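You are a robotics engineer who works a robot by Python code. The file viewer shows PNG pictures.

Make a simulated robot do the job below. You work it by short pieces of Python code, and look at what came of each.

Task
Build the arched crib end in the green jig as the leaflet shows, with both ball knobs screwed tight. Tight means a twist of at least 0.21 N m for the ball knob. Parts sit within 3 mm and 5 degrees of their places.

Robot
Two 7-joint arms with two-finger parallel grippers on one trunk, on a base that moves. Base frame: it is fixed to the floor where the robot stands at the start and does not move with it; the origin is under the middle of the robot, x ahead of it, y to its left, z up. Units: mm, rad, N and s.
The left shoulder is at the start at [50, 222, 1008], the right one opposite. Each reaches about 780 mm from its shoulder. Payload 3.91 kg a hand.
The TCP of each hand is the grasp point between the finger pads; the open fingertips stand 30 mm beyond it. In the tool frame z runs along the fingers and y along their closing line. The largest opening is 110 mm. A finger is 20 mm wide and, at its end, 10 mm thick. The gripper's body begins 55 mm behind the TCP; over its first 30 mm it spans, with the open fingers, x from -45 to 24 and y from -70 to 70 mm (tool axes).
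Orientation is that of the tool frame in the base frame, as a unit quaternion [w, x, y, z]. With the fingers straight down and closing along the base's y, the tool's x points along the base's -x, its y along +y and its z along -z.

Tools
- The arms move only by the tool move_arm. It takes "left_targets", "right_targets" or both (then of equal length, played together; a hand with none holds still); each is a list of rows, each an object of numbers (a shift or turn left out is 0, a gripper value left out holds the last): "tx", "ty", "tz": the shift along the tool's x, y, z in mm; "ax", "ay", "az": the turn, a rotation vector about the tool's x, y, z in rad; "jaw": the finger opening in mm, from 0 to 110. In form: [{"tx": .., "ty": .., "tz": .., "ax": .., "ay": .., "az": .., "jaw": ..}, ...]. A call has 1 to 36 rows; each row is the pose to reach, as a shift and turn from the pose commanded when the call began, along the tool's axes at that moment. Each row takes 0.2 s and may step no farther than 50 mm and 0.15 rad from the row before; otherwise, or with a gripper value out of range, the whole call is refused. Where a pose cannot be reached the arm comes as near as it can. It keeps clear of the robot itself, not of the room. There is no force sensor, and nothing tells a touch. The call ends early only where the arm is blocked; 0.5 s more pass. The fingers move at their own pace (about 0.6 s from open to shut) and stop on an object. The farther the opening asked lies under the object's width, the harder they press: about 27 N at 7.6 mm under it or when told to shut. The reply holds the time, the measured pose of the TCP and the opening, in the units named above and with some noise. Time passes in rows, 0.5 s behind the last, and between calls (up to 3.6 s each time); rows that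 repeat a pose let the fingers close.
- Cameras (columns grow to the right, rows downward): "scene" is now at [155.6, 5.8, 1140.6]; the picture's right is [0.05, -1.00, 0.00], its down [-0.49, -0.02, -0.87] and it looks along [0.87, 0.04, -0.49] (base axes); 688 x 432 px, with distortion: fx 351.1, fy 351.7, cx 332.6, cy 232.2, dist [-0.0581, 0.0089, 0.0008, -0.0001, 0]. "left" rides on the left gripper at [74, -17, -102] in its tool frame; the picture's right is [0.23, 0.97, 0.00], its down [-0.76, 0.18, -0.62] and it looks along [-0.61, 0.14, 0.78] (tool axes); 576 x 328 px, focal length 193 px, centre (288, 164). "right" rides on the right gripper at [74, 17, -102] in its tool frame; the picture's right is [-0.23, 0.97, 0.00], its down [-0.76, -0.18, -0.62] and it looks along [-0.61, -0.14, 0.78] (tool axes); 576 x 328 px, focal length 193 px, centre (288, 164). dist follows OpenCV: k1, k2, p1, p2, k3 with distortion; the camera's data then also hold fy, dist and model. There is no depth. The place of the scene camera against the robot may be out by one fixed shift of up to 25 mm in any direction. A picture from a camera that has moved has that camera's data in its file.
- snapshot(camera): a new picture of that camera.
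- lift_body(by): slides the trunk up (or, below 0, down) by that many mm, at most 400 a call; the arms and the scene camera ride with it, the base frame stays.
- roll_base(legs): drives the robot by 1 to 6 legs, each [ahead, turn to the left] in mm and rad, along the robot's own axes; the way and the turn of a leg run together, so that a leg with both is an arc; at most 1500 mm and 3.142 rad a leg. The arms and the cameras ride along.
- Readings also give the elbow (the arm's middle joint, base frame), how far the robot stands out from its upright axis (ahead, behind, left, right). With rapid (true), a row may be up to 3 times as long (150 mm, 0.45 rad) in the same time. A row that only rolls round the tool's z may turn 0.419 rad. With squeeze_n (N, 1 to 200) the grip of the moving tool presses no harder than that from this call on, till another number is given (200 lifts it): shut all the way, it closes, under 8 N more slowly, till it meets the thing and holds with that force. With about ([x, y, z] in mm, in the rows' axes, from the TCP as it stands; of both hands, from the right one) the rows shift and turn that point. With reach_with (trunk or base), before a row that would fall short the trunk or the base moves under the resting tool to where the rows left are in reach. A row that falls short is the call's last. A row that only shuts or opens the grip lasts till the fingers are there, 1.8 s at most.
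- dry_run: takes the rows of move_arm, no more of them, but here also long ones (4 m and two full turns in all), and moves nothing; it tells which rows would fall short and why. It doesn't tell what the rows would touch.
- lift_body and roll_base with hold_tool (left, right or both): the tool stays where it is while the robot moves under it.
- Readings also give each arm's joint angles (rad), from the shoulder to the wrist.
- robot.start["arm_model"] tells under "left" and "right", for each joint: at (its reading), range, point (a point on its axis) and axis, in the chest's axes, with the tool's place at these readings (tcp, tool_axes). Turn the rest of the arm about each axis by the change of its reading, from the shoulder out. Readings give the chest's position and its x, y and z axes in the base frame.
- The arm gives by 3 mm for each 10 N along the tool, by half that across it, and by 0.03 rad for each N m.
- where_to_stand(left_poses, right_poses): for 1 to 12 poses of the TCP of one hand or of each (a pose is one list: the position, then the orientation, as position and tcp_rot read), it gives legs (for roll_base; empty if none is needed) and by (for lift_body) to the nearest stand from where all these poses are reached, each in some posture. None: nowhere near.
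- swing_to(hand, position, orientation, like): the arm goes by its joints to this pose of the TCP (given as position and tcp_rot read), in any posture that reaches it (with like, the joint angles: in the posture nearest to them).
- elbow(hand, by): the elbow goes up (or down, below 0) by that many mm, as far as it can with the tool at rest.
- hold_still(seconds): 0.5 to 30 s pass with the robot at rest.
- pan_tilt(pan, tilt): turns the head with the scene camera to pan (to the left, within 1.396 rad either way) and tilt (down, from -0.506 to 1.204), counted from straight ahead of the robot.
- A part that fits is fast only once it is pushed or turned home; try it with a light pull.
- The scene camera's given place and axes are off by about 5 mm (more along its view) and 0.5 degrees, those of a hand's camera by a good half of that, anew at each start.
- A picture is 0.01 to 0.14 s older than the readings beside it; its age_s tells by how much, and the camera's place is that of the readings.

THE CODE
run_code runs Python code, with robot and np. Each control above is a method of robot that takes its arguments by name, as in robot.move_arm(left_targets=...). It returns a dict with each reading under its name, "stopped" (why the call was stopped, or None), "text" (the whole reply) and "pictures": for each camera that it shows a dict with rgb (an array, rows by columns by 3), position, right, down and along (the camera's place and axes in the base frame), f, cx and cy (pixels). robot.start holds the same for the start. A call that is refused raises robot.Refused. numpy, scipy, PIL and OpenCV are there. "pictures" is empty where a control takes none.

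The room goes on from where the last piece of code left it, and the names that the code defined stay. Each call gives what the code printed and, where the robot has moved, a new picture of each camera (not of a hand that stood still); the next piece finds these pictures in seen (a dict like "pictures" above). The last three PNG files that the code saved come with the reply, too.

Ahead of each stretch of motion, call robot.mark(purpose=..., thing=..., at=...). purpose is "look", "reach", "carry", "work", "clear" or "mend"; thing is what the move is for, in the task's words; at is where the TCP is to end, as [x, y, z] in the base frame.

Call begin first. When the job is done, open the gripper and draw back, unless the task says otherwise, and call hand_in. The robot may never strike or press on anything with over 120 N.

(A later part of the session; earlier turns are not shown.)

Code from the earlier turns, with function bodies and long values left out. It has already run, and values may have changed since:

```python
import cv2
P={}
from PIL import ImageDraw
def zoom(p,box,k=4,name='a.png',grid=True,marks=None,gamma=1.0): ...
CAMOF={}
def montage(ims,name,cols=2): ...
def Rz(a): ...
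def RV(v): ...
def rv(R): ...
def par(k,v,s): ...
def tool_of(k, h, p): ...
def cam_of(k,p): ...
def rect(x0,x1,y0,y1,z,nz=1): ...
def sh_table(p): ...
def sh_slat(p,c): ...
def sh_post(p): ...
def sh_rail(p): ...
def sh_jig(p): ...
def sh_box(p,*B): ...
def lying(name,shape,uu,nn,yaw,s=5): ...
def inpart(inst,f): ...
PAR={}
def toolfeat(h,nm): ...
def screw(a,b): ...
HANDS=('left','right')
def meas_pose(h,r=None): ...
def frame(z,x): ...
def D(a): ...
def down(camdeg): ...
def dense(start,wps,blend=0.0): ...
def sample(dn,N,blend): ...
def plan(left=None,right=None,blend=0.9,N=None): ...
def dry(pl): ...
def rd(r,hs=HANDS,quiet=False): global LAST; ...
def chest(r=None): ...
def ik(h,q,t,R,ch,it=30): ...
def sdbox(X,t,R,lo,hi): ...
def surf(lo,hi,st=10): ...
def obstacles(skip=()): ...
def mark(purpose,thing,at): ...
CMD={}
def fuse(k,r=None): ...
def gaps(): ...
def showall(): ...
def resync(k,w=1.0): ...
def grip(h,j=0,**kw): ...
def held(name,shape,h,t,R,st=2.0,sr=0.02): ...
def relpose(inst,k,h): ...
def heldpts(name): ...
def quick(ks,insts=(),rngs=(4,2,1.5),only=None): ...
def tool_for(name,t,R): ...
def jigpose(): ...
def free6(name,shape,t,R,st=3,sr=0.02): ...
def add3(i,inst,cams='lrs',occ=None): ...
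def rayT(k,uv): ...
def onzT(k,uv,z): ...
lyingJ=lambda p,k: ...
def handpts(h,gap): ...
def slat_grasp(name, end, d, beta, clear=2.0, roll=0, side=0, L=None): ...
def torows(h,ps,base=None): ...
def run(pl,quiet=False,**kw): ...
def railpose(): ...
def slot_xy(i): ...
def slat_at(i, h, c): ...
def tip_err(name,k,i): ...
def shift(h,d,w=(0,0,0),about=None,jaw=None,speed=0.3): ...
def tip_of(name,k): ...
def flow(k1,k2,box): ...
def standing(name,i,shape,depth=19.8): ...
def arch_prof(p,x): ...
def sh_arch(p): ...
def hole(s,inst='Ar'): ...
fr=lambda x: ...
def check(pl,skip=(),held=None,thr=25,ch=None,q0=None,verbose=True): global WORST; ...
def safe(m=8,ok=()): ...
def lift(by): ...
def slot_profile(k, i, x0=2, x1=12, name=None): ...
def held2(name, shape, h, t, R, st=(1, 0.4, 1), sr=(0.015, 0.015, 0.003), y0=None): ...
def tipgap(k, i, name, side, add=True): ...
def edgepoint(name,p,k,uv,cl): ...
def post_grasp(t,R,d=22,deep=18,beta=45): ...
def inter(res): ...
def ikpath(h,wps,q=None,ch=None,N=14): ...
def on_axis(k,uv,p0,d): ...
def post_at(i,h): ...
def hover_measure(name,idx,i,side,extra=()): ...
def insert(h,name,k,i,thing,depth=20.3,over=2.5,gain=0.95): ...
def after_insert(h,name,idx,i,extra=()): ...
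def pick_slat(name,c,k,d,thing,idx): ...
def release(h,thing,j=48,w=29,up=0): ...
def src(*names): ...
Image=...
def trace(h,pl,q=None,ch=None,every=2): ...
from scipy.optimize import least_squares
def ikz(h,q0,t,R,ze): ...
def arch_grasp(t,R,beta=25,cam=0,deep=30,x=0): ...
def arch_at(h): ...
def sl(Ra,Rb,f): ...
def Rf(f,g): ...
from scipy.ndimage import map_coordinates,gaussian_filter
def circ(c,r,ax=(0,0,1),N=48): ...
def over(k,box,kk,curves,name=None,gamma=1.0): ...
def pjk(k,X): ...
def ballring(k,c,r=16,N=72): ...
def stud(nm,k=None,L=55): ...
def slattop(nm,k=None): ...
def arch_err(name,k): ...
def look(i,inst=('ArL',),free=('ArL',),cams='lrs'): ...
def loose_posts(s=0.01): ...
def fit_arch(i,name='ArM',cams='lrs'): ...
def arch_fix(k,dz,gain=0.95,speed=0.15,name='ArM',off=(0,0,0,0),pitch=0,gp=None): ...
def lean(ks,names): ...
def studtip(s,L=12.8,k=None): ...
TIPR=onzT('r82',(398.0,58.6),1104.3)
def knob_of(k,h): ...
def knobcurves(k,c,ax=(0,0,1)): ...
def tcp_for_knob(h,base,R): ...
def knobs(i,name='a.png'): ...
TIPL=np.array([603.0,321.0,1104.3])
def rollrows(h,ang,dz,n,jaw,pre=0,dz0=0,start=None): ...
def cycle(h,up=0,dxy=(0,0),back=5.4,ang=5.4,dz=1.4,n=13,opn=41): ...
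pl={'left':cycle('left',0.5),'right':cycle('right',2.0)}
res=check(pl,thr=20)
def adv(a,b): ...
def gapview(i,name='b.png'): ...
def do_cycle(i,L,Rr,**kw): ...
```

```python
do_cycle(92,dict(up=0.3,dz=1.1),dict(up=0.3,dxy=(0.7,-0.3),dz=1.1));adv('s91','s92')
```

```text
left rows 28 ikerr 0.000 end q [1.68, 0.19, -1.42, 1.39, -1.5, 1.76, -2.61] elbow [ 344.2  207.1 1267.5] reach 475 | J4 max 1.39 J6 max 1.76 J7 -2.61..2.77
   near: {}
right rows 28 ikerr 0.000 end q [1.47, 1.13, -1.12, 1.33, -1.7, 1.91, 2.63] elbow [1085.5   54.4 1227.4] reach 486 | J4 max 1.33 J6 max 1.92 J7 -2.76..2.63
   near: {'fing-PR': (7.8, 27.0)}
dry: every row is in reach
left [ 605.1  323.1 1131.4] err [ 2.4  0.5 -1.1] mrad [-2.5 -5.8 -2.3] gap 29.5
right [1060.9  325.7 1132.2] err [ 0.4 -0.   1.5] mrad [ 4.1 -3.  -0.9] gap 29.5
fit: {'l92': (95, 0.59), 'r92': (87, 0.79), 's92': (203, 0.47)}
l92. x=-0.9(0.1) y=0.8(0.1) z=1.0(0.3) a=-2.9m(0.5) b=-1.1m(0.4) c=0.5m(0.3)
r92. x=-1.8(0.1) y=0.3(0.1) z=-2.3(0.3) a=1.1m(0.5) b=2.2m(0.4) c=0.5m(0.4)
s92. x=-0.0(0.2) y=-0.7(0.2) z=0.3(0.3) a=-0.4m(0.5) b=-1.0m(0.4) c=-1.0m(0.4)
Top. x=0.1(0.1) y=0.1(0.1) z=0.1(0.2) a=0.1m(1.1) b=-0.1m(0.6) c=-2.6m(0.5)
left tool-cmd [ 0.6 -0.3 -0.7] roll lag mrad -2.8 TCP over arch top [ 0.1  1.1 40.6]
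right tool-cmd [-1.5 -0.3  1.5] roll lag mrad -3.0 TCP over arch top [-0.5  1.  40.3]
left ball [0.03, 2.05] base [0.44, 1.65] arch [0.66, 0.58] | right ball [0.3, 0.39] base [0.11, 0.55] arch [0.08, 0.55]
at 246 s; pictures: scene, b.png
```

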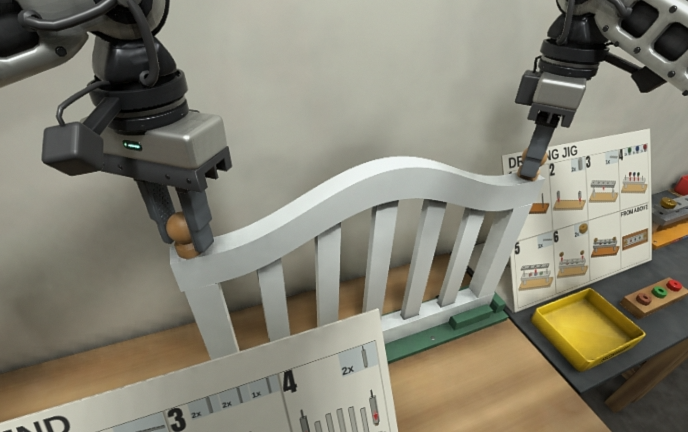

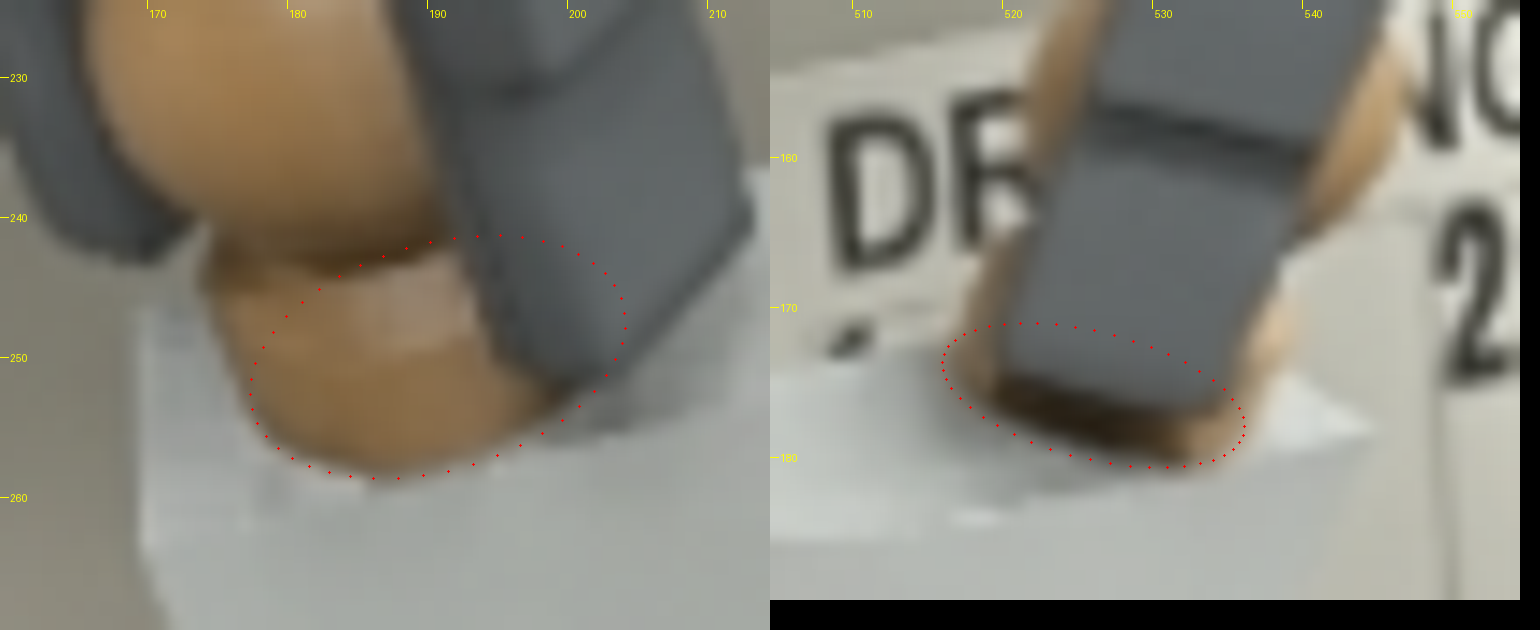

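```python
def lagrep(i):
    for h in HANDS:
        t,R=tool_of(h[0]+str(i),h,PAR);tm,Rm=meas_pose(h)
        print(h,'tool-cmd',t-CMD[h][0],'roll lag mrad: camera %.1f reading %.1f'%(-1000*rv(CMD[h][1].T@R)[2],-1000*rv(CMD[h][1].T@Rm)[2]),'J7',LAST[h+'_joint angles'][6])
do_cycle(93,dict(up=0.4,dxy=(-0.2,-0.3),dz=0.55,ang=2.7,n=7),dict(up=0.2,dxy=(0.3,-0.2),dz=0.55,ang=2.7,n=7));lagrep(93)
montage([zoom('l93',(245,95,335,175),k=8,name=None),zoom('r93',(245,95,335,175),k=8,name=None)],'a.png')
```

```text
left rows 22 ikerr 0.000 end q [1.73, 0.19, -1.49, 1.39, -1.44, 1.71, 0.09] elbow [ 342.4  205.1 1280.7] reach 475 | J4 max 1.39 J6 max 1.76 J7 -2.61..2.77
   near: {}
right rows 22 ikerr 0.000 end q [1.51, 1.14, -1.18, 1.33, -1.68, 1.89, -0.07] elbow [1086.4   52.8 1231.7] reach 486 | J4 max 1.33 J6 max 1.92 J7 -2.76..2.63
   near: {'fing-PR': (7.6, 20.0)}
dry: every row is in reach
left [ 603.1  321.5 1131.7] err [ 0.6 -0.8 -0.6] mrad [-0.3 -6.   0.2] gap 29.9
right [1060.5  325.8 1132.7] err [-0.4  0.3  2.4] mrad [-0.3 -2.4 -1.3] gap 29.8
fit: {'l93': (62, 0.73), 'r93': (113, 0.48), 's93': (202, 0.43)}
l93. x=-0.2(0.2) y=0.5(0.1) z=1.1(0.2) a=0.4m(0.4) b=-0.7m(0.6) c=-0.1m(0.6)
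r93. x=-1.7(0.1) y=0.5(0.1) z=-0.1(0.2) a=-1.1m(0.4) b=-1.5m(0.5) c=-0.1m(0.4)
s93. x=0.4(0.2) y=-0.6(0.2) z=0.6(0.3) a=-0.7m(0.5) b=-0.6m(0.4) c=-0.9m(0.4)
Top. x=-0.1(0.1) y=0.0(0.1) z=0.2(0.2) a=-2.3m(0.9) b=0.8m(0.5) c=-1.9m(0.4)
left tool-cmd [-0.  -1.4 -1.5] roll lag mrad -1.5 TCP over arch top [-0.7 -0.3 39.4]
right tool-cmd [-1.4 -0.5  3.2] roll lag mrad -1.8 TCP over arch top [ 0.1  0.4 41.8]
left tool-cmd [-0.  -1.4 -1.5] roll lag mrad: camera -1.5 reading 0.2 J7 0.093
right tool-cmd [-1.4 -0.5  3.2] roll lag mrad: camera -1.8 reading -1.3 J7 -0.063
at 253 s; pictures: scene, right, left, b.png, a.png
```

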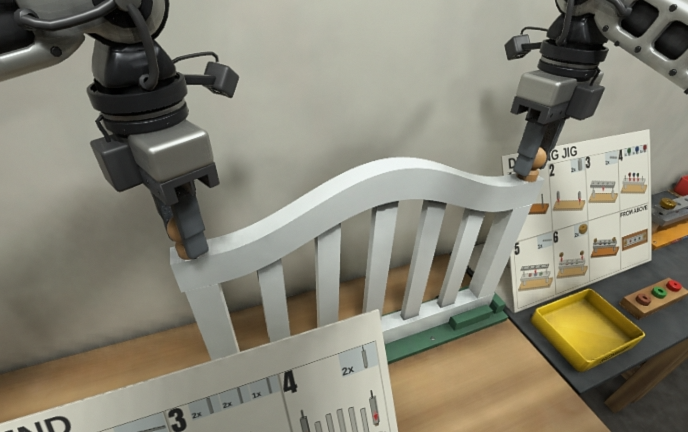

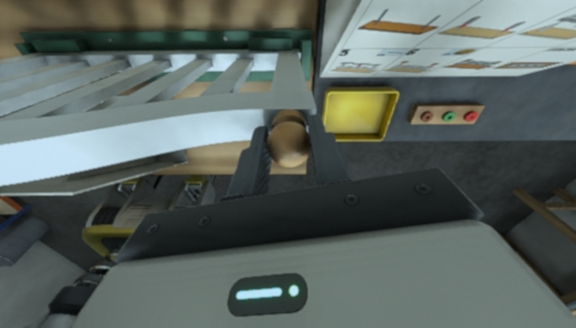

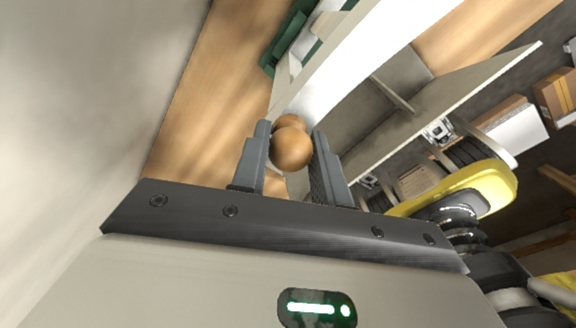

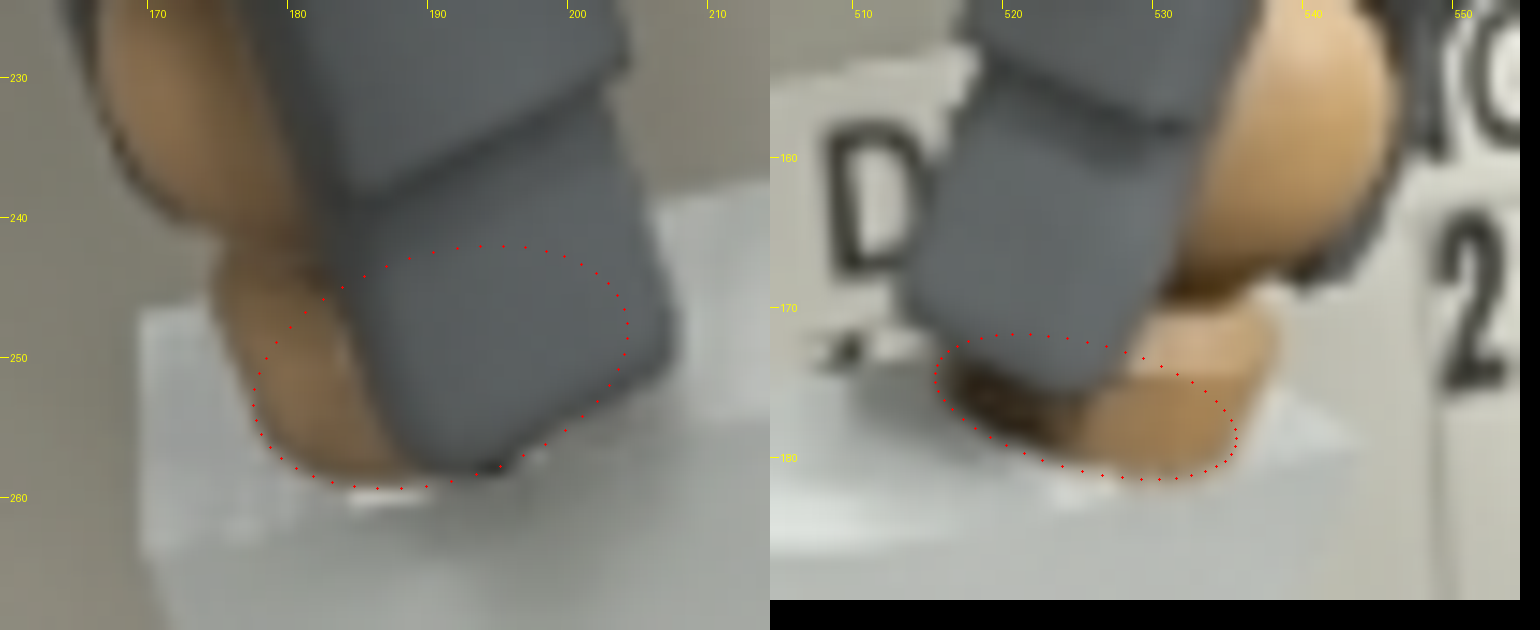

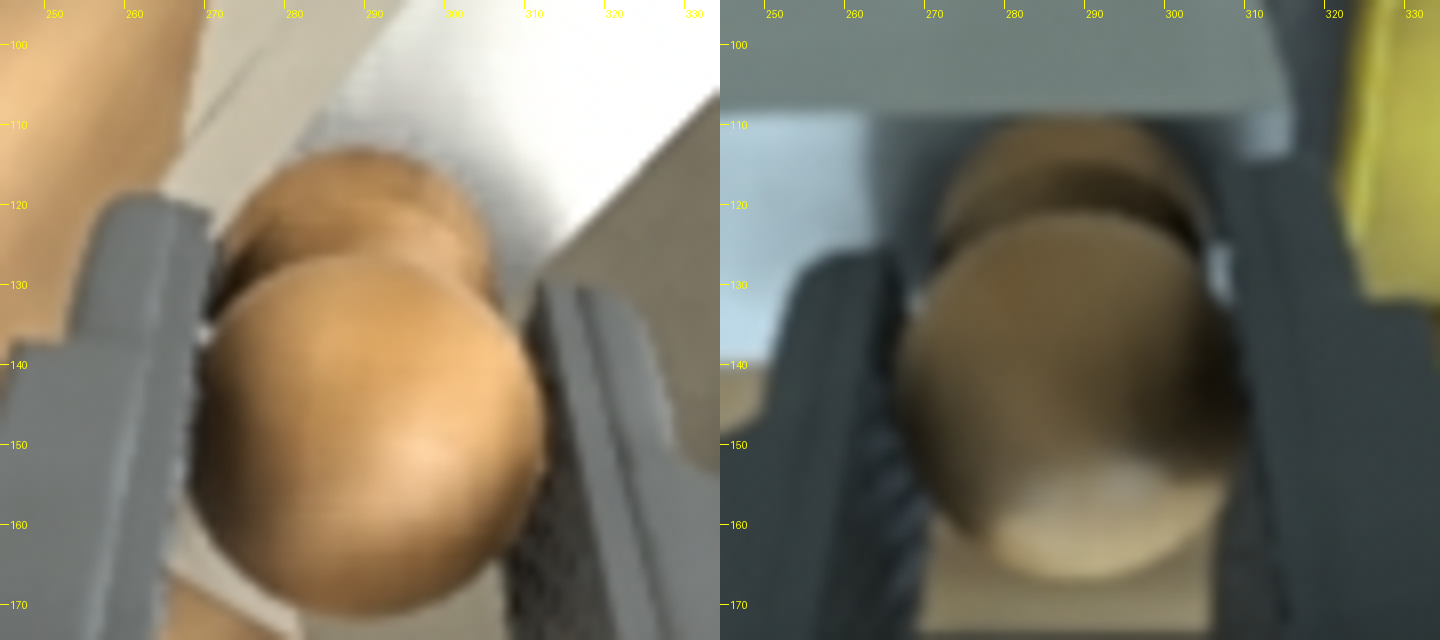

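```python
def more(i,hands,ang,dz,n,**kw):
    pl={h:rollrows(h,ang,dz,n,0) for h in hands};check(pl,thr=8)
    if dry(pl) and safe(3):
        mark('work','ball knobs (tighten)',pl[hands[0]][-1][0]);r=run(pl,quiet=True,**kw);ks=look(i,(),('Top',));lagrep(i);gapview(i)
more(94,HANDS,2.7,0.3,8);adv('s92','s94')
loose_posts();par('PL.c',0,0.05);par('PR.c',0,0.05);quick(['l94','r94','s94'],['PL','PR'],(3,1.5))
```

```text
left rows 8 ikerr 0.000 end q [1.68, 0.19, -1.42, 1.4, -1.5, 1.75, -2.61] elbow [ 343.6  206.9 1268.5] reach 475 | J4 max 1.40 J6 max 1.75 J7 -2.61..-0.25
   near: {}
right rows 8 ikerr 0.000 end q [1.46, 1.13, -1.1, 1.33, -1.71, 1.91, 2.63] elbow [1085.4   54.2 1226.8] reach 486 | J4 max 1.33 J6 max 1.91 J7 0.27..2.63
   near: {'fing-PR': (7.6, 7.0)}
dry: every row is in reach
left [ 602.8  322.  1132. ] err [ 0.3 -0.3 -0. ] mrad [ 0.9 -0.9  1.6] gap 29.5
right [1060.1  324.5 1130.8] err [-0.7 -1.   0.8] mrad [  2.7 -11.1   4.6] gap 29.6
fit: {'l94': (98, 0.69), 'r94': (86, 0.76), 's94': (200, 0.47)}
l94. x=0.7(0.1) y=-0.1(0.1) z=1.1(0.3) a=-0.5m(0.5) b=-0.1m(0.4) c=0.3m(0.3)
r94. x=-2.0(0.1) y=0.6(0.1) z=-1.7(0.3) a=0.4m(0.5) b=-0.4m(0.4) c=-0.2m(0.4)
s94. x=0.5(0.2) y=-0.6(0.2) z=0.2(0.3) a=-0.2m(0.5) b=-0.7m(0.4) c=-1.0m(0.4)
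Top. x=0.0(0.1) y=0.5(0.1) z=-0.1(0.2) a=-2.3m(1.1) b=0.9m(0.6) c=-1.6m(0.5)
left tool-cmd [ 0.1 -0.6 -0.1] roll lag mrad: camera 0.7 reading 1.7 J7 -2.602
right tool-cmd [-2.3 -0.4  1.3] roll lag mrad: camera 4.6 reading 4.6 J7 2.628
left ball [-0.66, -1.31] base [-0.5, -1.02] arch [-0.4, -1.27] | right ball [0.0, -0.8] base [0.21, -0.85] arch [0.13, -0.83]
fit: {'l94': (101, 0.61), 'r94': (84, 0.71), 's94': (201, 0.45)}
l94. x=0.7(0.1) y=-0.0(0.1) z=1.0(0.3) a=-0.4m(0.3) b=-0.3m(0.4) c=0.1m(0.3)
r94. x=-1.3(0.2) y=0.5(0.1) z=-1.6(0.3) a=0.5m(0.4) b=0.5m(0.4) c=0.0m(0.4)
s94. x=0.5(0.2) y=-0.5(0.2) z=0.1(0.1) a=-0.3m(0.4) b=-0.7m(0.3) c=-1.0m(0.3)
PL. x=0.0(0.2) y=-0.1(0.4) z=429.7m(149.6) a=-2.2m(2.7) b=-0.1m(2.1) c=-17.5m(10.4)
PR. x=-0.1(0.2) y=-0.3(0.2) z=484.2m(142.8) a=-1.2m(1.7) b=-1.6m(1.8) c=-34.8m(5.9)
at 255 s; pictures: scene, right, left, b.png
```

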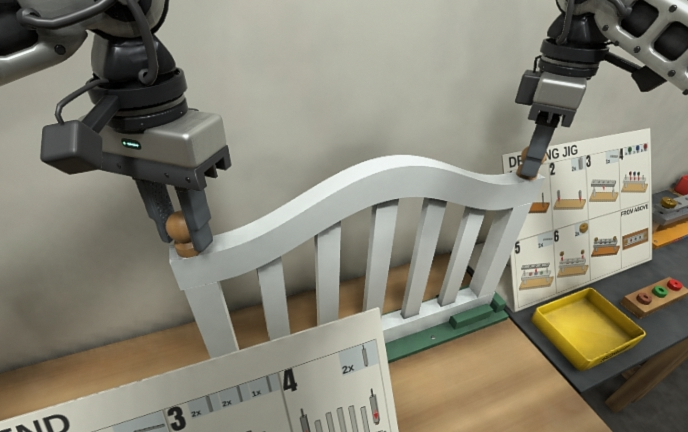

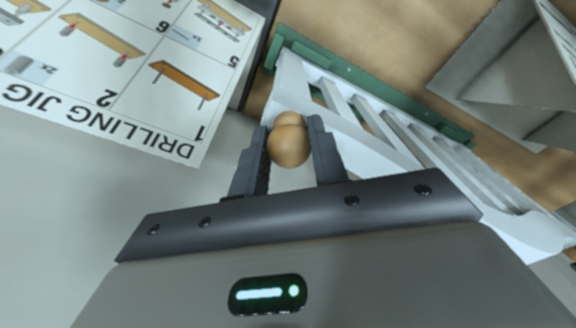

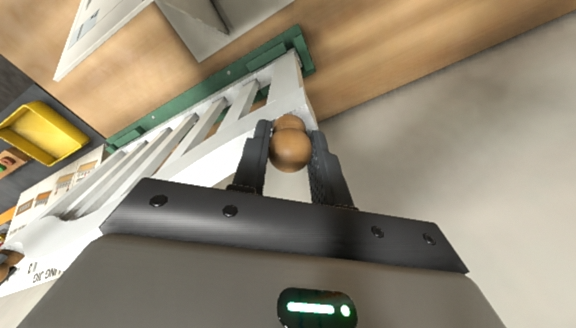

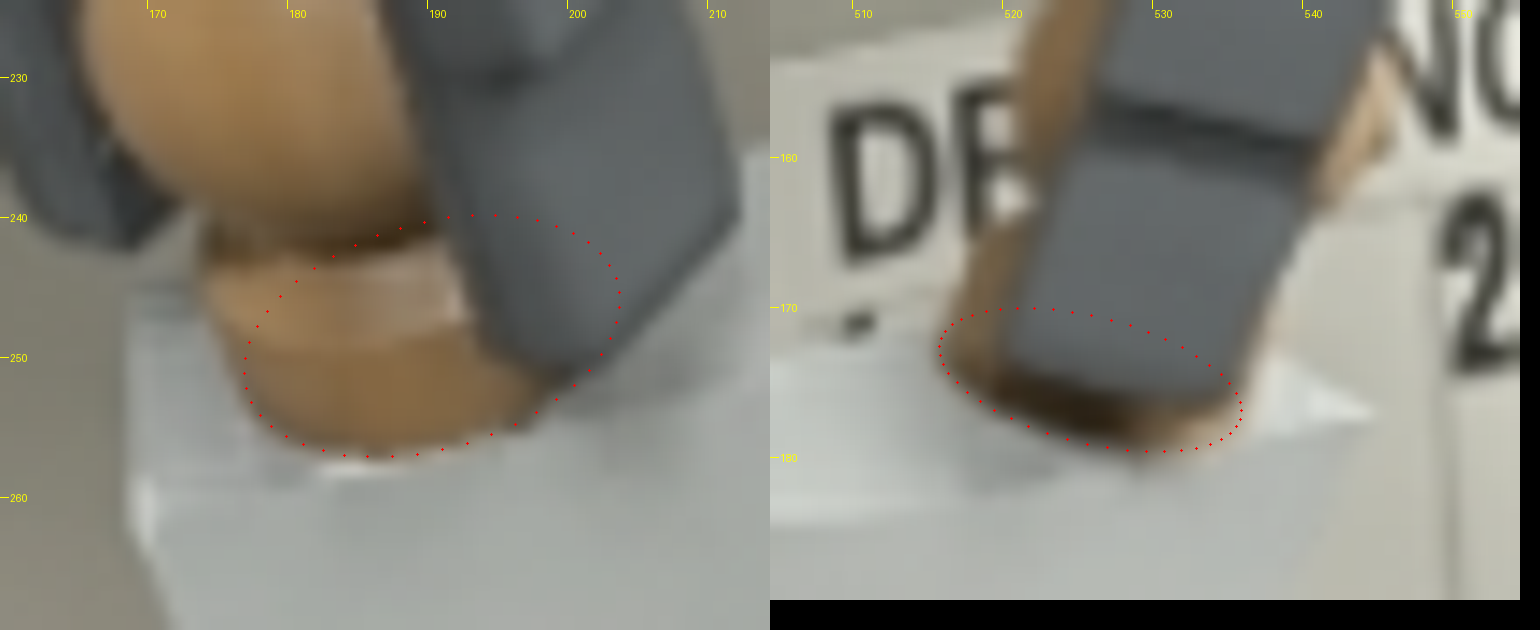

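```python
def yawdiff(k1,k2):
    # turn of the hand between two of its pictures, from far background features
    a=cv2.cvtColor(P[k1]['rgb'],cv2.COLOR_RGB2GRAY);b=cv2.cvtColor(P[k2]['rgb'],cv2.COLOR_RGB2GRAY)
    m=np.zeros_like(a);m[:165]=255;m[90:,200:380]=0
    p=cv2.goodFeaturesToTrack(a,300,0.01,5,mask=m);q,st,er=cv2.calcOpticalFlowPyrLK(a,b,p,None,winSize=(15,15),maxLevel=2)
    ok=st[:,0]==1;p=p[ok,0];q=q[ok,0];f=P[k1]['f']
    def ray(x): v=np.c_[(x[:,0]-P[k1]['cx'])/f,(x[:,1]-P[k1]['cy'])/f,np.ones(len(x))];return v/np.linalg.norm(v,axis=1)[:,None]
    A,B=ray(p),ray(q);o,Rc=cam_of(k1,PAR);d=A@Rc.T
    dist=np.where(d[:,2]<-0.05,(800-o[2])/np.minimum(d[:,2],-0.05),600).clip(100,900);X=o+d*dist[:,None]
    t,R=tool_of(k1,CAMOF[k1],PAR)
    def res(x):
        Q=RV(x[:3]/1000);o2=t+Q@(o-t)+x[3:];v=(X-o2)@(Q@Rc);v/=np.linalg.norm(v,axis=1)[:,None];return np.r_[((v-B)[:,:2]*f).ravel(),0.1*x[3:]]
    s=least_squares(res,np.zeros(6),loss='cauchy',f_scale=0.1);return np.round(s.x,1),len(p)
def springback(i,j,opn=41,hands=None):
    hands=hands or HANDS
    mark('work','ball knobs (regrip)',CMD[hands[0]][0])
    r=run({h:[(CMD[h][0],CMD[h][1],opn)] for h in hands},quiet=True);ks=look(j,(),('Top',))
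    for h in hands:
        R1=tool_of(h[0]+str(i),h,PAR)[1];R2=tool_of(h[0]+str(j),h,PAR)[1];w=1000*rv(R1.T@R2)[2]
        print(h,'spring-back %.1f mrad = %.2f Nm'%(w,w/30),'| flow',yawdiff(h[0]+str(i),h[0]+str(j)))
    gapview(j)
springback(94,95)
```

```text
left [ 602.9  321.8 1131.6] err [ 0.4 -0.5 -0.4] mrad [ 0.9 -0.9  1.6] gap 40.6
right [1060.1  324.5 1130.9] err [-0.7 -1.   0.9] mrad [ 4.6 -9.  -2.6] gap 40.9
fit: {'l95': (101, 0.67), 'r95': (82, 0.66), 's95': (202, 0.47)}
l95. x=0.6(0.1) y=0.1(0.1) z=1.0(0.3) a=-0.4m(0.5) b=-0.7m(0.4) c=-0.2m(0.3)
r95. x=-1.5(0.1) y=0.5(0.1) z=-1.2(0.3) a=0.7m(0.5) b=0.0m(0.4) c=0.8m(0.4)
s95. x=0.4(0.2) y=-0.3(0.2) z=0.0(0.3) a=-0.6m(0.5) b=-0.9m(0.4) c=-1.0m(0.4)
Top. x=-0.0(0.1) y=0.4(0.1) z=-0.3(0.2) a=-1.0m(1.1) b=0.4m(0.6) c=-1.5m(0.5)
left spring-back 0.7 mrad = 0.02 Nm | flow (array([ 2.3, -0.7, -0.6, -0.1, -0.7, -0.5]), 150)
right spring-back 9.1 mrad = 0.30 Nm | flow (array([-0.2,  0.3, -9.1,  0.1,  0.1, -0.2]), 211)
at 256 s; pictures: scene, right, left, b.png
```

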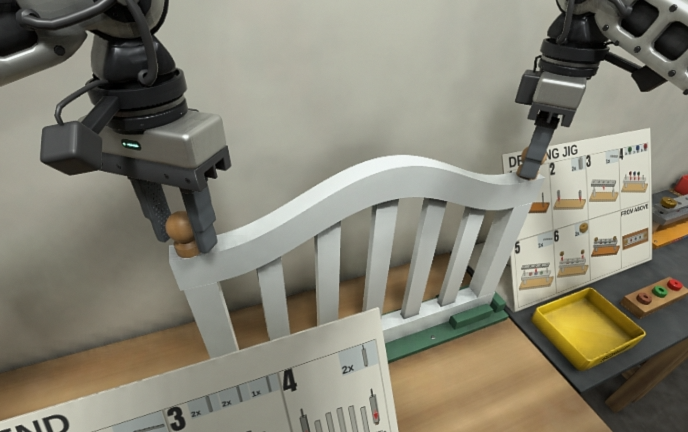

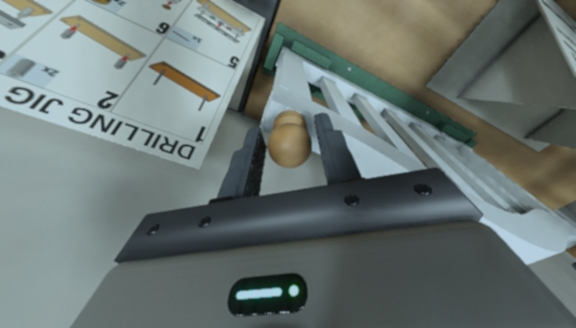

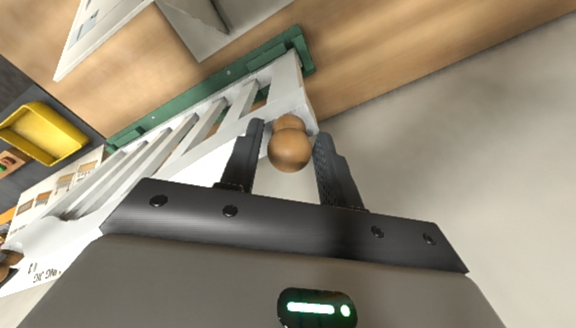

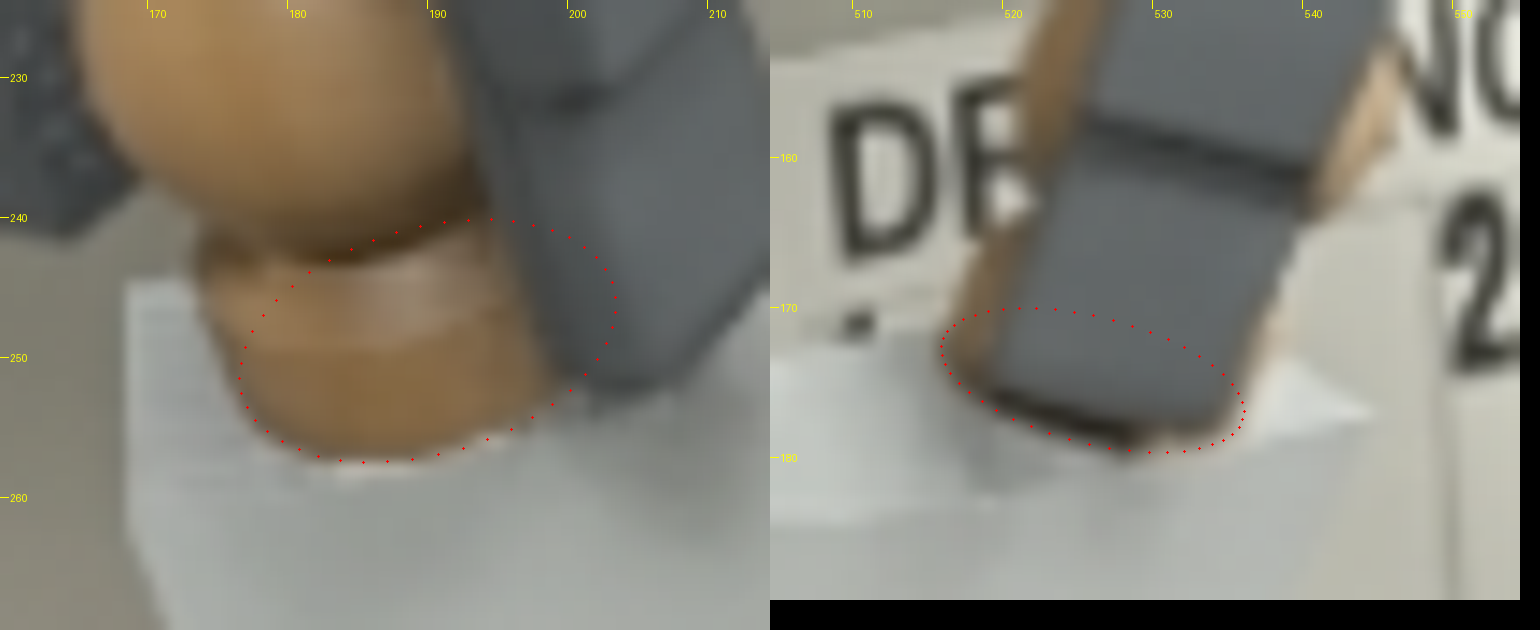

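```python
def cyc2(h,back,ang,dz,nb,n,up=0,opn=41):
    t,R=CMD[h];t1=t+[0,0,up];ps=[(t+(t1-t)*(i+1)/nb,R@Rz(-back*(i+1)/nb),opn) for i in range(nb)]
    R1=R@Rz(-back);ps.append((t1,R1,0));return ps+rollrows(h,ang,dz,n,0,start=(t1,R1))
pl={'left':cyc2('left',2.45,2.45,0.3,6,9),'right':cyc2('right',0.9,0.9,0.1,6,9)};check(pl,thr=8)
if dry(pl) and safe(3):
    mark('work','ball knobs (tighten)',pl['left'][-1][0]);r=run(pl,quiet=True,squeeze_n=200);ks=look(96,(),('Top',));lagrep(96);gapview(96)
    for h in HANDS: print(h,yawdiff(h[0]+'96',h[0]+'95'))
    loose_posts();par('PL.c',0,0.05);par('PR.c',0,0.05);quick(ks,['PL','PR'],(3,1.5))
```

```text
left rows 16 ikerr 0.000 end q [1.68, 0.18, -1.41, 1.39, -1.5, 1.76, -2.6] elbow [ 344.   207.4 1265.3] reach 475 | J4 max 1.39 J6 max 1.76 J7 -2.60..-0.16
   near: {}
right rows 16 ikerr 0.001 end q [1.48, 1.13, -1.13, 1.33, -1.7, 1.91, 2.63] elbow [1085.    54.2 1226.3] reach 486 | J4 max 1.33 J6 max 1.91 J7 1.73..2.63
   near: {}
dry: every row is in reach
left [ 602.6  322.5 1131.5] err [ 0.1  0.2 -0.2] mrad [-3.  -3.  -0.3] gap 29.0
right [1059.9  324.1 1130.9] err [-0.9 -1.4  1. ] mrad [ 2.2 -3.1  4.6] gap 28.8
fit: {'l96': (101, 0.64), 'r96': (83, 0.69), 's96': (202, 0.53)}
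l96. x=-0.2(0.1) y=-0.1(0.1) z=-0.2(0.3) a=-0.1m(0.5) b=0.7m(0.4) c=3.7m(0.3)
r96. x=0.0(0.1) y=0.4(0.1) z=-1.2(0.3) a=1.2m(0.5) b=1.0m(0.4) c=1.2m(0.4)
s96. x=1.1(0.2) y=-0.2(0.2) z=0.2(0.3) a=-0.8m(0.5) b=-0.1m(0.4) c=0.2m(0.4)
Top. x=0.1(0.1) y=0.7(0.1) z=-0.1(0.2) a=-4.3m(1.1) b=1.6m(0.6) c=-3.6m(0.5)
left tool-cmd [ 0.1 -0.1 -0.1] roll lag mrad: camera 4.3 reading -0.3 J7 -2.606
right tool-cmd [-1.5 -0.4  1.4] roll lag mrad: camera 5.4 reading 4.6 J7 2.628
left (array([ 3.5,  1.8, -3.6,  0.2, -0. , -0.2]), 162)
right (array([ 3.2, -3.3, -7.5,  0.5,  0.1, -0.4]), 201)
fit: {'l96': (101, 0.65), 'r96': (83, 0.68), 's96': (201, 0.48)}
l96. x=-0.2(0.1) y=-0.1(0.1) z=-0.2(0.3) a=-0.1m(0.3) b=0.6m(0.4) c=3.5m(0.3)
r96. x=0.0(0.2) y=0.4(0.1) z=-1.1(0.3) a=1.4m(0.4) b=0.9m(0.4) c=1.2m(0.4)
s96. x=0.9(0.2) y=-0.1(0.2) z=0.2(0.1) a=-0.7m(0.4) b=-0.3m(0.3) c=-0.2m(0.3)
PL. x=-0.0(0.2) y=-0.1(0.4) z=424.5m(149.3) a=-4.6m(2.8) b=0.2m(2.1) c=-18.6m(10.5)
PR. x=-0.1(0.2) y=-0.6(0.2) z=444.8m(143.5) a=-2.1m(1.7) b=-0.7m(1.9) c=-35.3m(5.8)
at 260 s; pictures: scene, right, left, b.png
```

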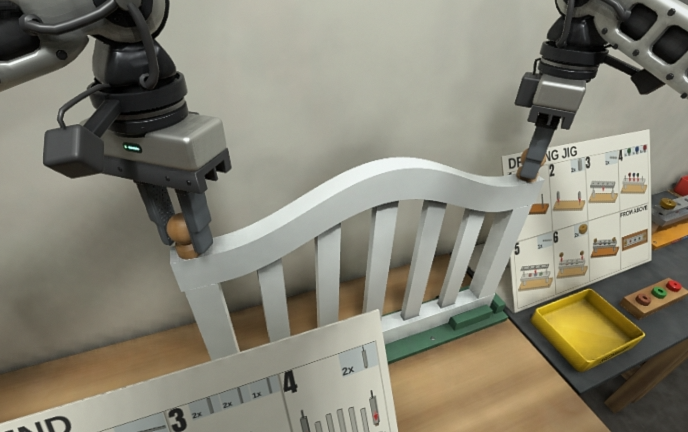

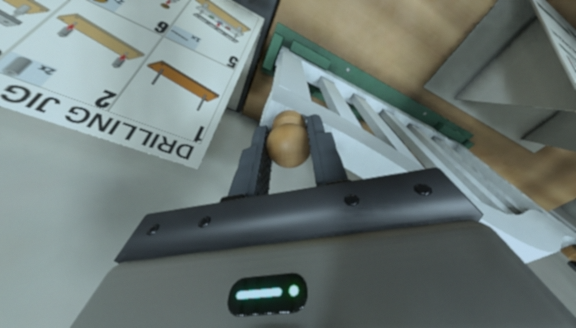

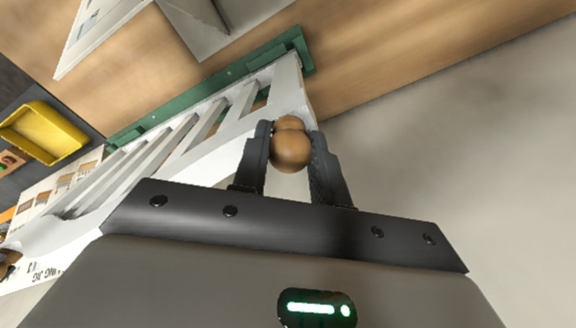

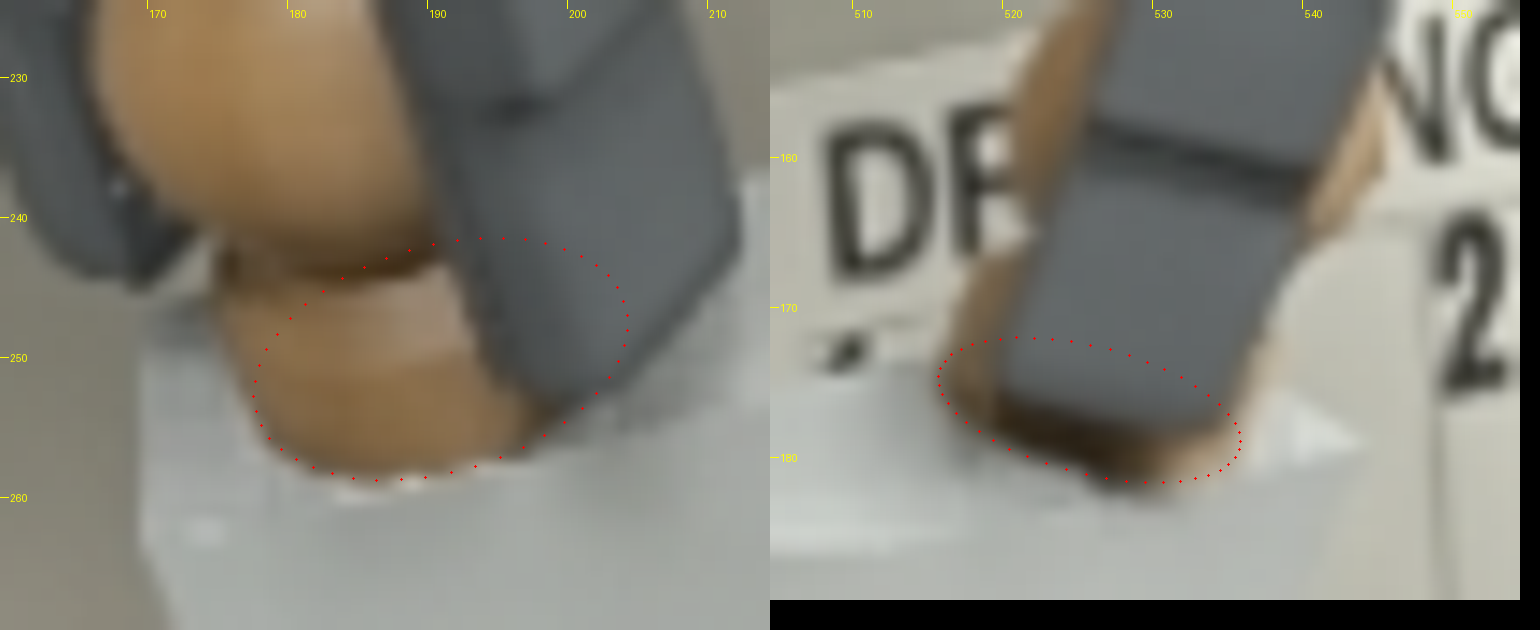

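```python
def grain(k,box=(262,105,316,175),kk=5,g=9):
    a=P[k]['rgb'].astype(float);L=np.log(a[...,2]+8)-np.log(a[...,0]+8)*0.0
    L=np.log(a.mean(2)+8);hp=gaussian_filter(L,0.6)-gaussian_filter(L,3.0)
    x0,y0,x1,y1=box;im=Image.fromarray(np.clip(128+hp[y0:y1,x0:x1]*128*g*2,0,255).astype(np.uint8)).resize(((x1-x0)*kk,(y1-y0)*kk),Image.BICUBIC).convert('RGB');ImageDraw.Draw(im).text((3,3),k,fill=(255,0,0));return im
def chroma(k,box=(262,105,316,175),kk=5,g=30):
    a=P[k]['rgb'].astype(float);L=np.log(a[...,2]+8)-np.log(a[...,0]+8);hp=gaussian_filter(L,0.7)-gaussian_filter(L,4.0)
    x0,y0,x1,y1=box;im=Image.fromarray(np.clip(128+hp[y0:y1,x0:x1]*128*g,0,255).astype(np.uint8)).resize(((x1-x0)*kk,(y1-y0)*kk),Image.BICUBIC).convert('RGB');return im
ids=(90,91,92,94,95,96)
montage([grain(c+str(i)) for c in 'lr' for i in ids],'a.png',cols=6)
montage([zoom(c+str(i),(262,105,316,175),k=5,name=None,grid=False) for c in 'lr' for i in ids],'b.png',cols=6)
```

```text
at 260 s; pictures: a.png, b.png
```

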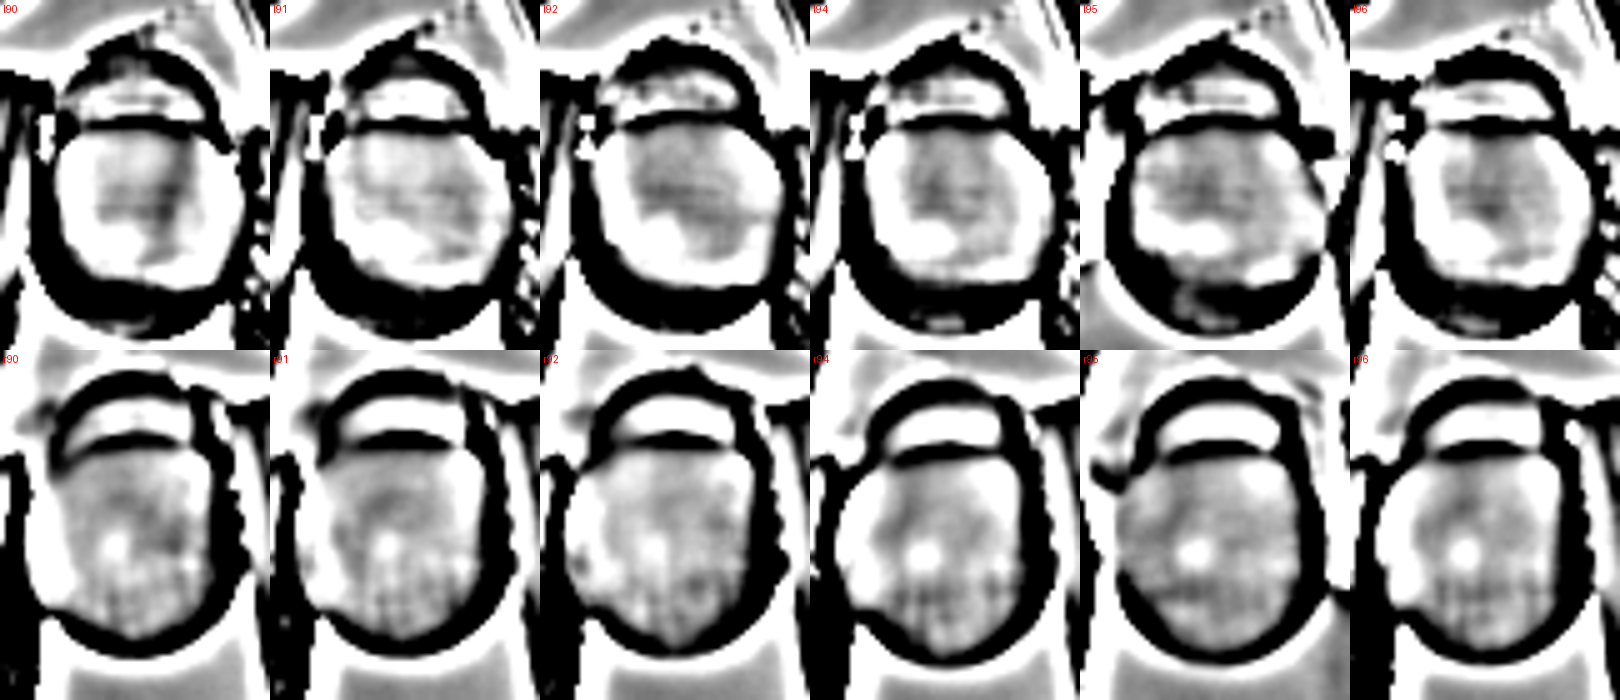

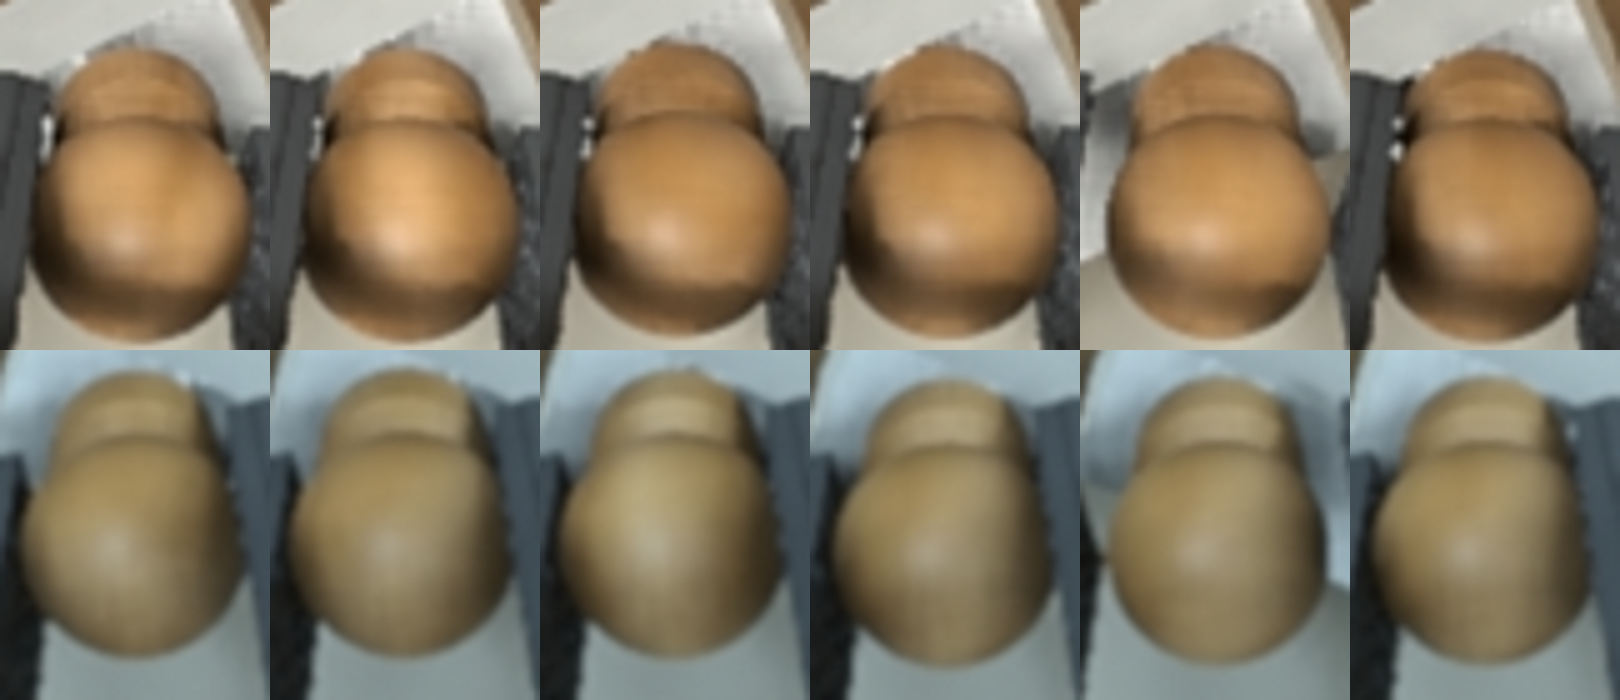

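```python
def fit_ball(k):
    h=CAMOF[k];t,R=tool_of(k,h,PAR);s=-1 if h=='left' else 1
    # ball on the stud axis; height and small side shift from its outline against the far background
    c0=t+R@np.array([0.4,-0.2,9.8]);a=gaussian_filter(P[k]['rgb'].astype(float),(0.6,0.6,0));F=np.log(a[...,0]+8)-np.log(a[...,2]+8)
    def score(x):
        c=c0+R@np.array([0,x[0],x[1]]);u1=ballring(k,c,14.6);u2=ballring(k,c,16.2);cc=pjk(k,c)[0];w=(u1[:,1]>cc[1]+8)
        return -np.mean((map_coordinates(F,u1[w].T[::-1],order=1)-map_coordinates(F,u2[w].T[::-1],order=1)))
    from scipy.optimize import minimize
    x=minimize(score,[0,0],method='Nelder-Mead',options=dict(initial_simplex=[[0,0],[0.7,0],[0,1.0]])).x
    return c0+R@np.array([0,x[0],x[1]])
AZ=np.arange(-75,76,1.0);EL=np.arange(5,66,2.0)
def unwrap(k):
    c=fit_ball(k);o,_=cam_of(k,PAR);a0=np.arctan2(*(o-c)[[1,0]]);A,E=np.meshgrid(D(AZ)+a0,D(EL))
    X=c+15.3*np.stack([np.cos(E)*np.cos(A),np.cos(E)*np.sin(A),np.sin(E)],-1);uv=pjk(k,X.reshape(-1,3));a=P[k]['rgb'].astype(float)
    return np.stack([np.log(map_coordinates(a[...,j],uv.T[::-1],order=1)+8).reshape(A.shape) for j in range(3)],-1)
for c in 'lr':
    U={i:unwrap(c+str(i)) for i in (89,90,91,92,94,96)};U={i:u-u[:,30:-30].mean((0,1)) for i,u in U.items()}
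    M=np.mean([U[i] for i in (89,90,91,92)]+[(U[94]+U[96])/2],0);T={i:(U[i]-M).mean(-1) for i in U}
    def cc(a,b):
        out=[]
        for s in range(-70,71):
            i0,i1=max(15,15-s),min(136,136-s);x=T[a][:,i0:i1];y=T[b][:,i0+s:i1+s];out.append(np.corrcoef(x.ravel(),y.ravel())[0,1])
        j=int(np.argmax(out));return j-70,round(out[j],2),round(out[70],2)
    print(c,{f'{a}>{b}':cc(a,b) for a,b in ((89,90),(90,91),(91,92),(92,94),(94,96))})
    ims=[Image.fromarray(np.clip(128+T[i][::-1]*900,0,255).astype(np.uint8)).resize((151*4,31*5),Image.BICUBIC).convert('RGB') for i in T];montage(ims,f'{c}.png',cols=1)
```

```text
l {'89>90': (46, np.float64(0.73), np.float64(-0.16)), '90>91': (59, np.float64(0.91), np.float64(-0.18)), '91>92': (57, np.float64(0.96), np.float64(-0.5)), '92>94': (-6, np.float64(0.46), np.float64(0.39)), '94>96': (-13, np.float64(0.84), np.float64(0.44))}
r {'89>90': (56, np.float64(0.85), np.float64(0.24)), '90>91': (56, np.float64(0.89), np.float64(-0.37)), '91>92': (55, np.float64(0.95), np.float64(-0.67)), '92>94': (-32, np.float64(0.6), np.float64(-0.54)), '94>96': (-17, np.float64(0.81), np.float64(0.65))}
at 260 s; pictures: l.png, r.png
```

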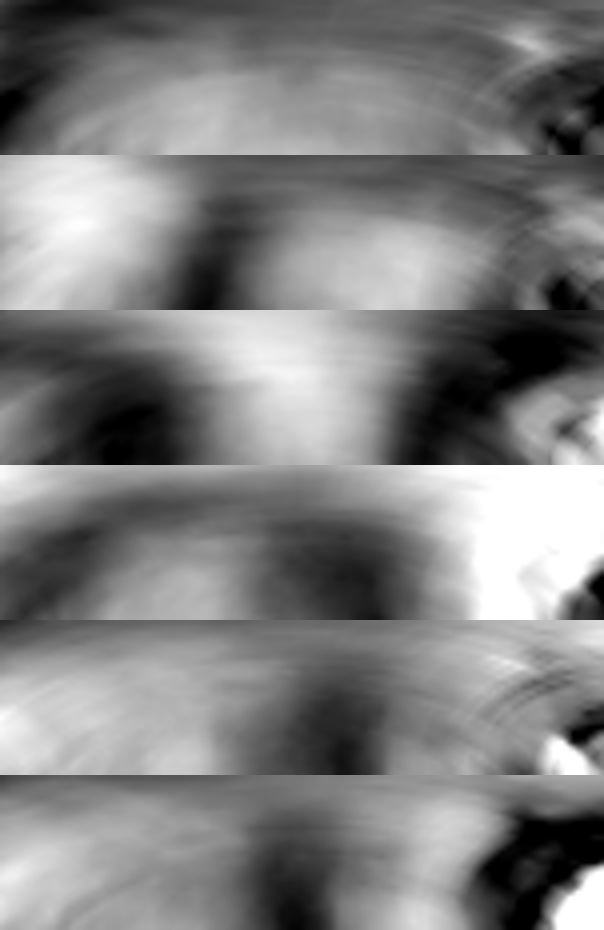

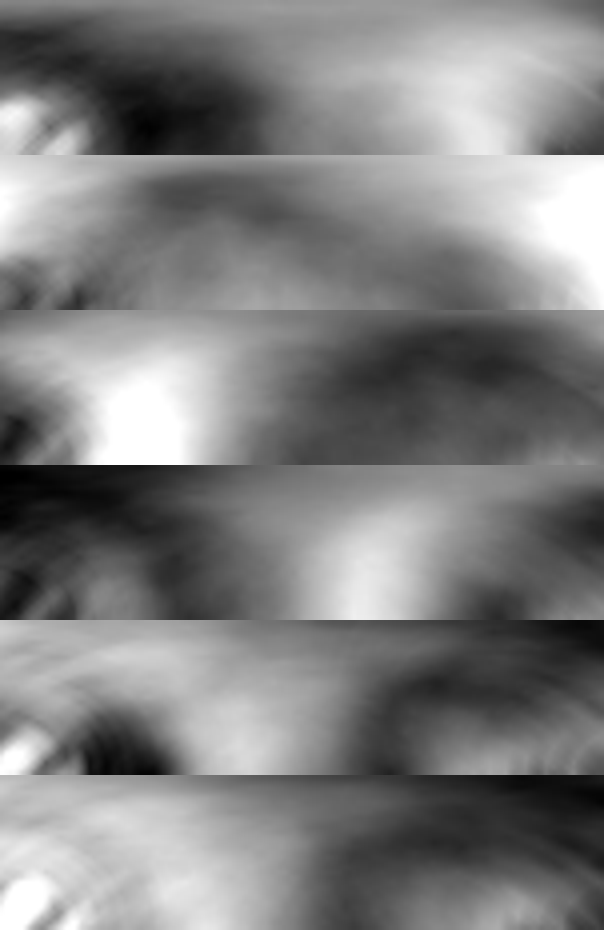

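```python
mark('clear','ball knobs',CMD['left'][0])
r=run({h:[(CMD[h][0],CMD[h][1],50)] for h in HANDS},quiet=True);ks=look(97,(),('Top',))
for h in HANDS:
    R1=tool_of(h[0]+'96',h,PAR)[1];R2=tool_of(h[0]+'97',h,PAR)[1];w=1000*rv(R1.T@R2)[2]
    print(h,'spring-back %.1f mrad = %.2f Nm'%(w,w/30),'| flow',yawdiff(h[0]+'96',h[0]+'97'))
for c in 'lr':
    U={i:unwrap(c+str(i)) for i in (89,90,91,92,94,95,96,97)};U={i:u-u[:,30:-30].mean((0,1)) for i,u in U.items()}
    M=np.mean([U[i] for i in (89,90,91,92)]+[(U[94]+U[96])/2],0);T={i:(U[i]-M).mean(-1) for i in U}
    ims=[Image.fromarray(np.clip(128+T[i][::-1]*900,0,255).astype(np.uint8)).resize((151*4,31*5),Image.BICUBIC).convert('RGB') for i in (94,95,96,97)];montage(ims,f'{c}.png',cols=1)
```

```text
left [ 603.   322.2 1131.5] err [ 0.5 -0.1 -0.2] mrad [-4.2 -4.6 -6.3] gap 50.1
right [1060.2  324.  1130.9] err [-0.6 -1.5  1. ] mrad [ 2.1 -3.1 -5.4] gap 49.7
fit: {'l97': (98, 0.75), 'r97': (86, 0.79), 's97': (201, 0.58)}
l97. x=0.0(0.1) y=1.1(0.1) z=-0.2(0.3) a=-0.7m(0.5) b=0.5m(0.4) c=1.1m(0.3)
r97. x=-0.5(0.1) y=1.3(0.1) z=-2.2(0.3) a=0.9m(0.5) b=1.5m(0.4) c=2.3m(0.4)
s97. x=1.0(0.2) y=0.2(0.2) z=0.3(0.3) a=-1.4m(0.5) b=-0.3m(0.4) c=-0.2m(0.4)
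Top. x=0.1(0.1) y=0.5(0.1) z=-0.3(0.2) a=-3.3m(1.1) b=1.0m(0.6) c=-3.9m(0.5)
left spring-back 7.5 mrad = 0.25 Nm | flow (array([ 1.8, -1.6, -8.3,  0.4, -0.4, -0.7]), 162)
right spring-back 9.7 mrad = 0.32 Nm | flow (array([-0.3,  0.2, -9.3,  0.5, -0. , -0.4]), 202)
at 261 s; pictures: scene, right, left, l.png, r.png
```

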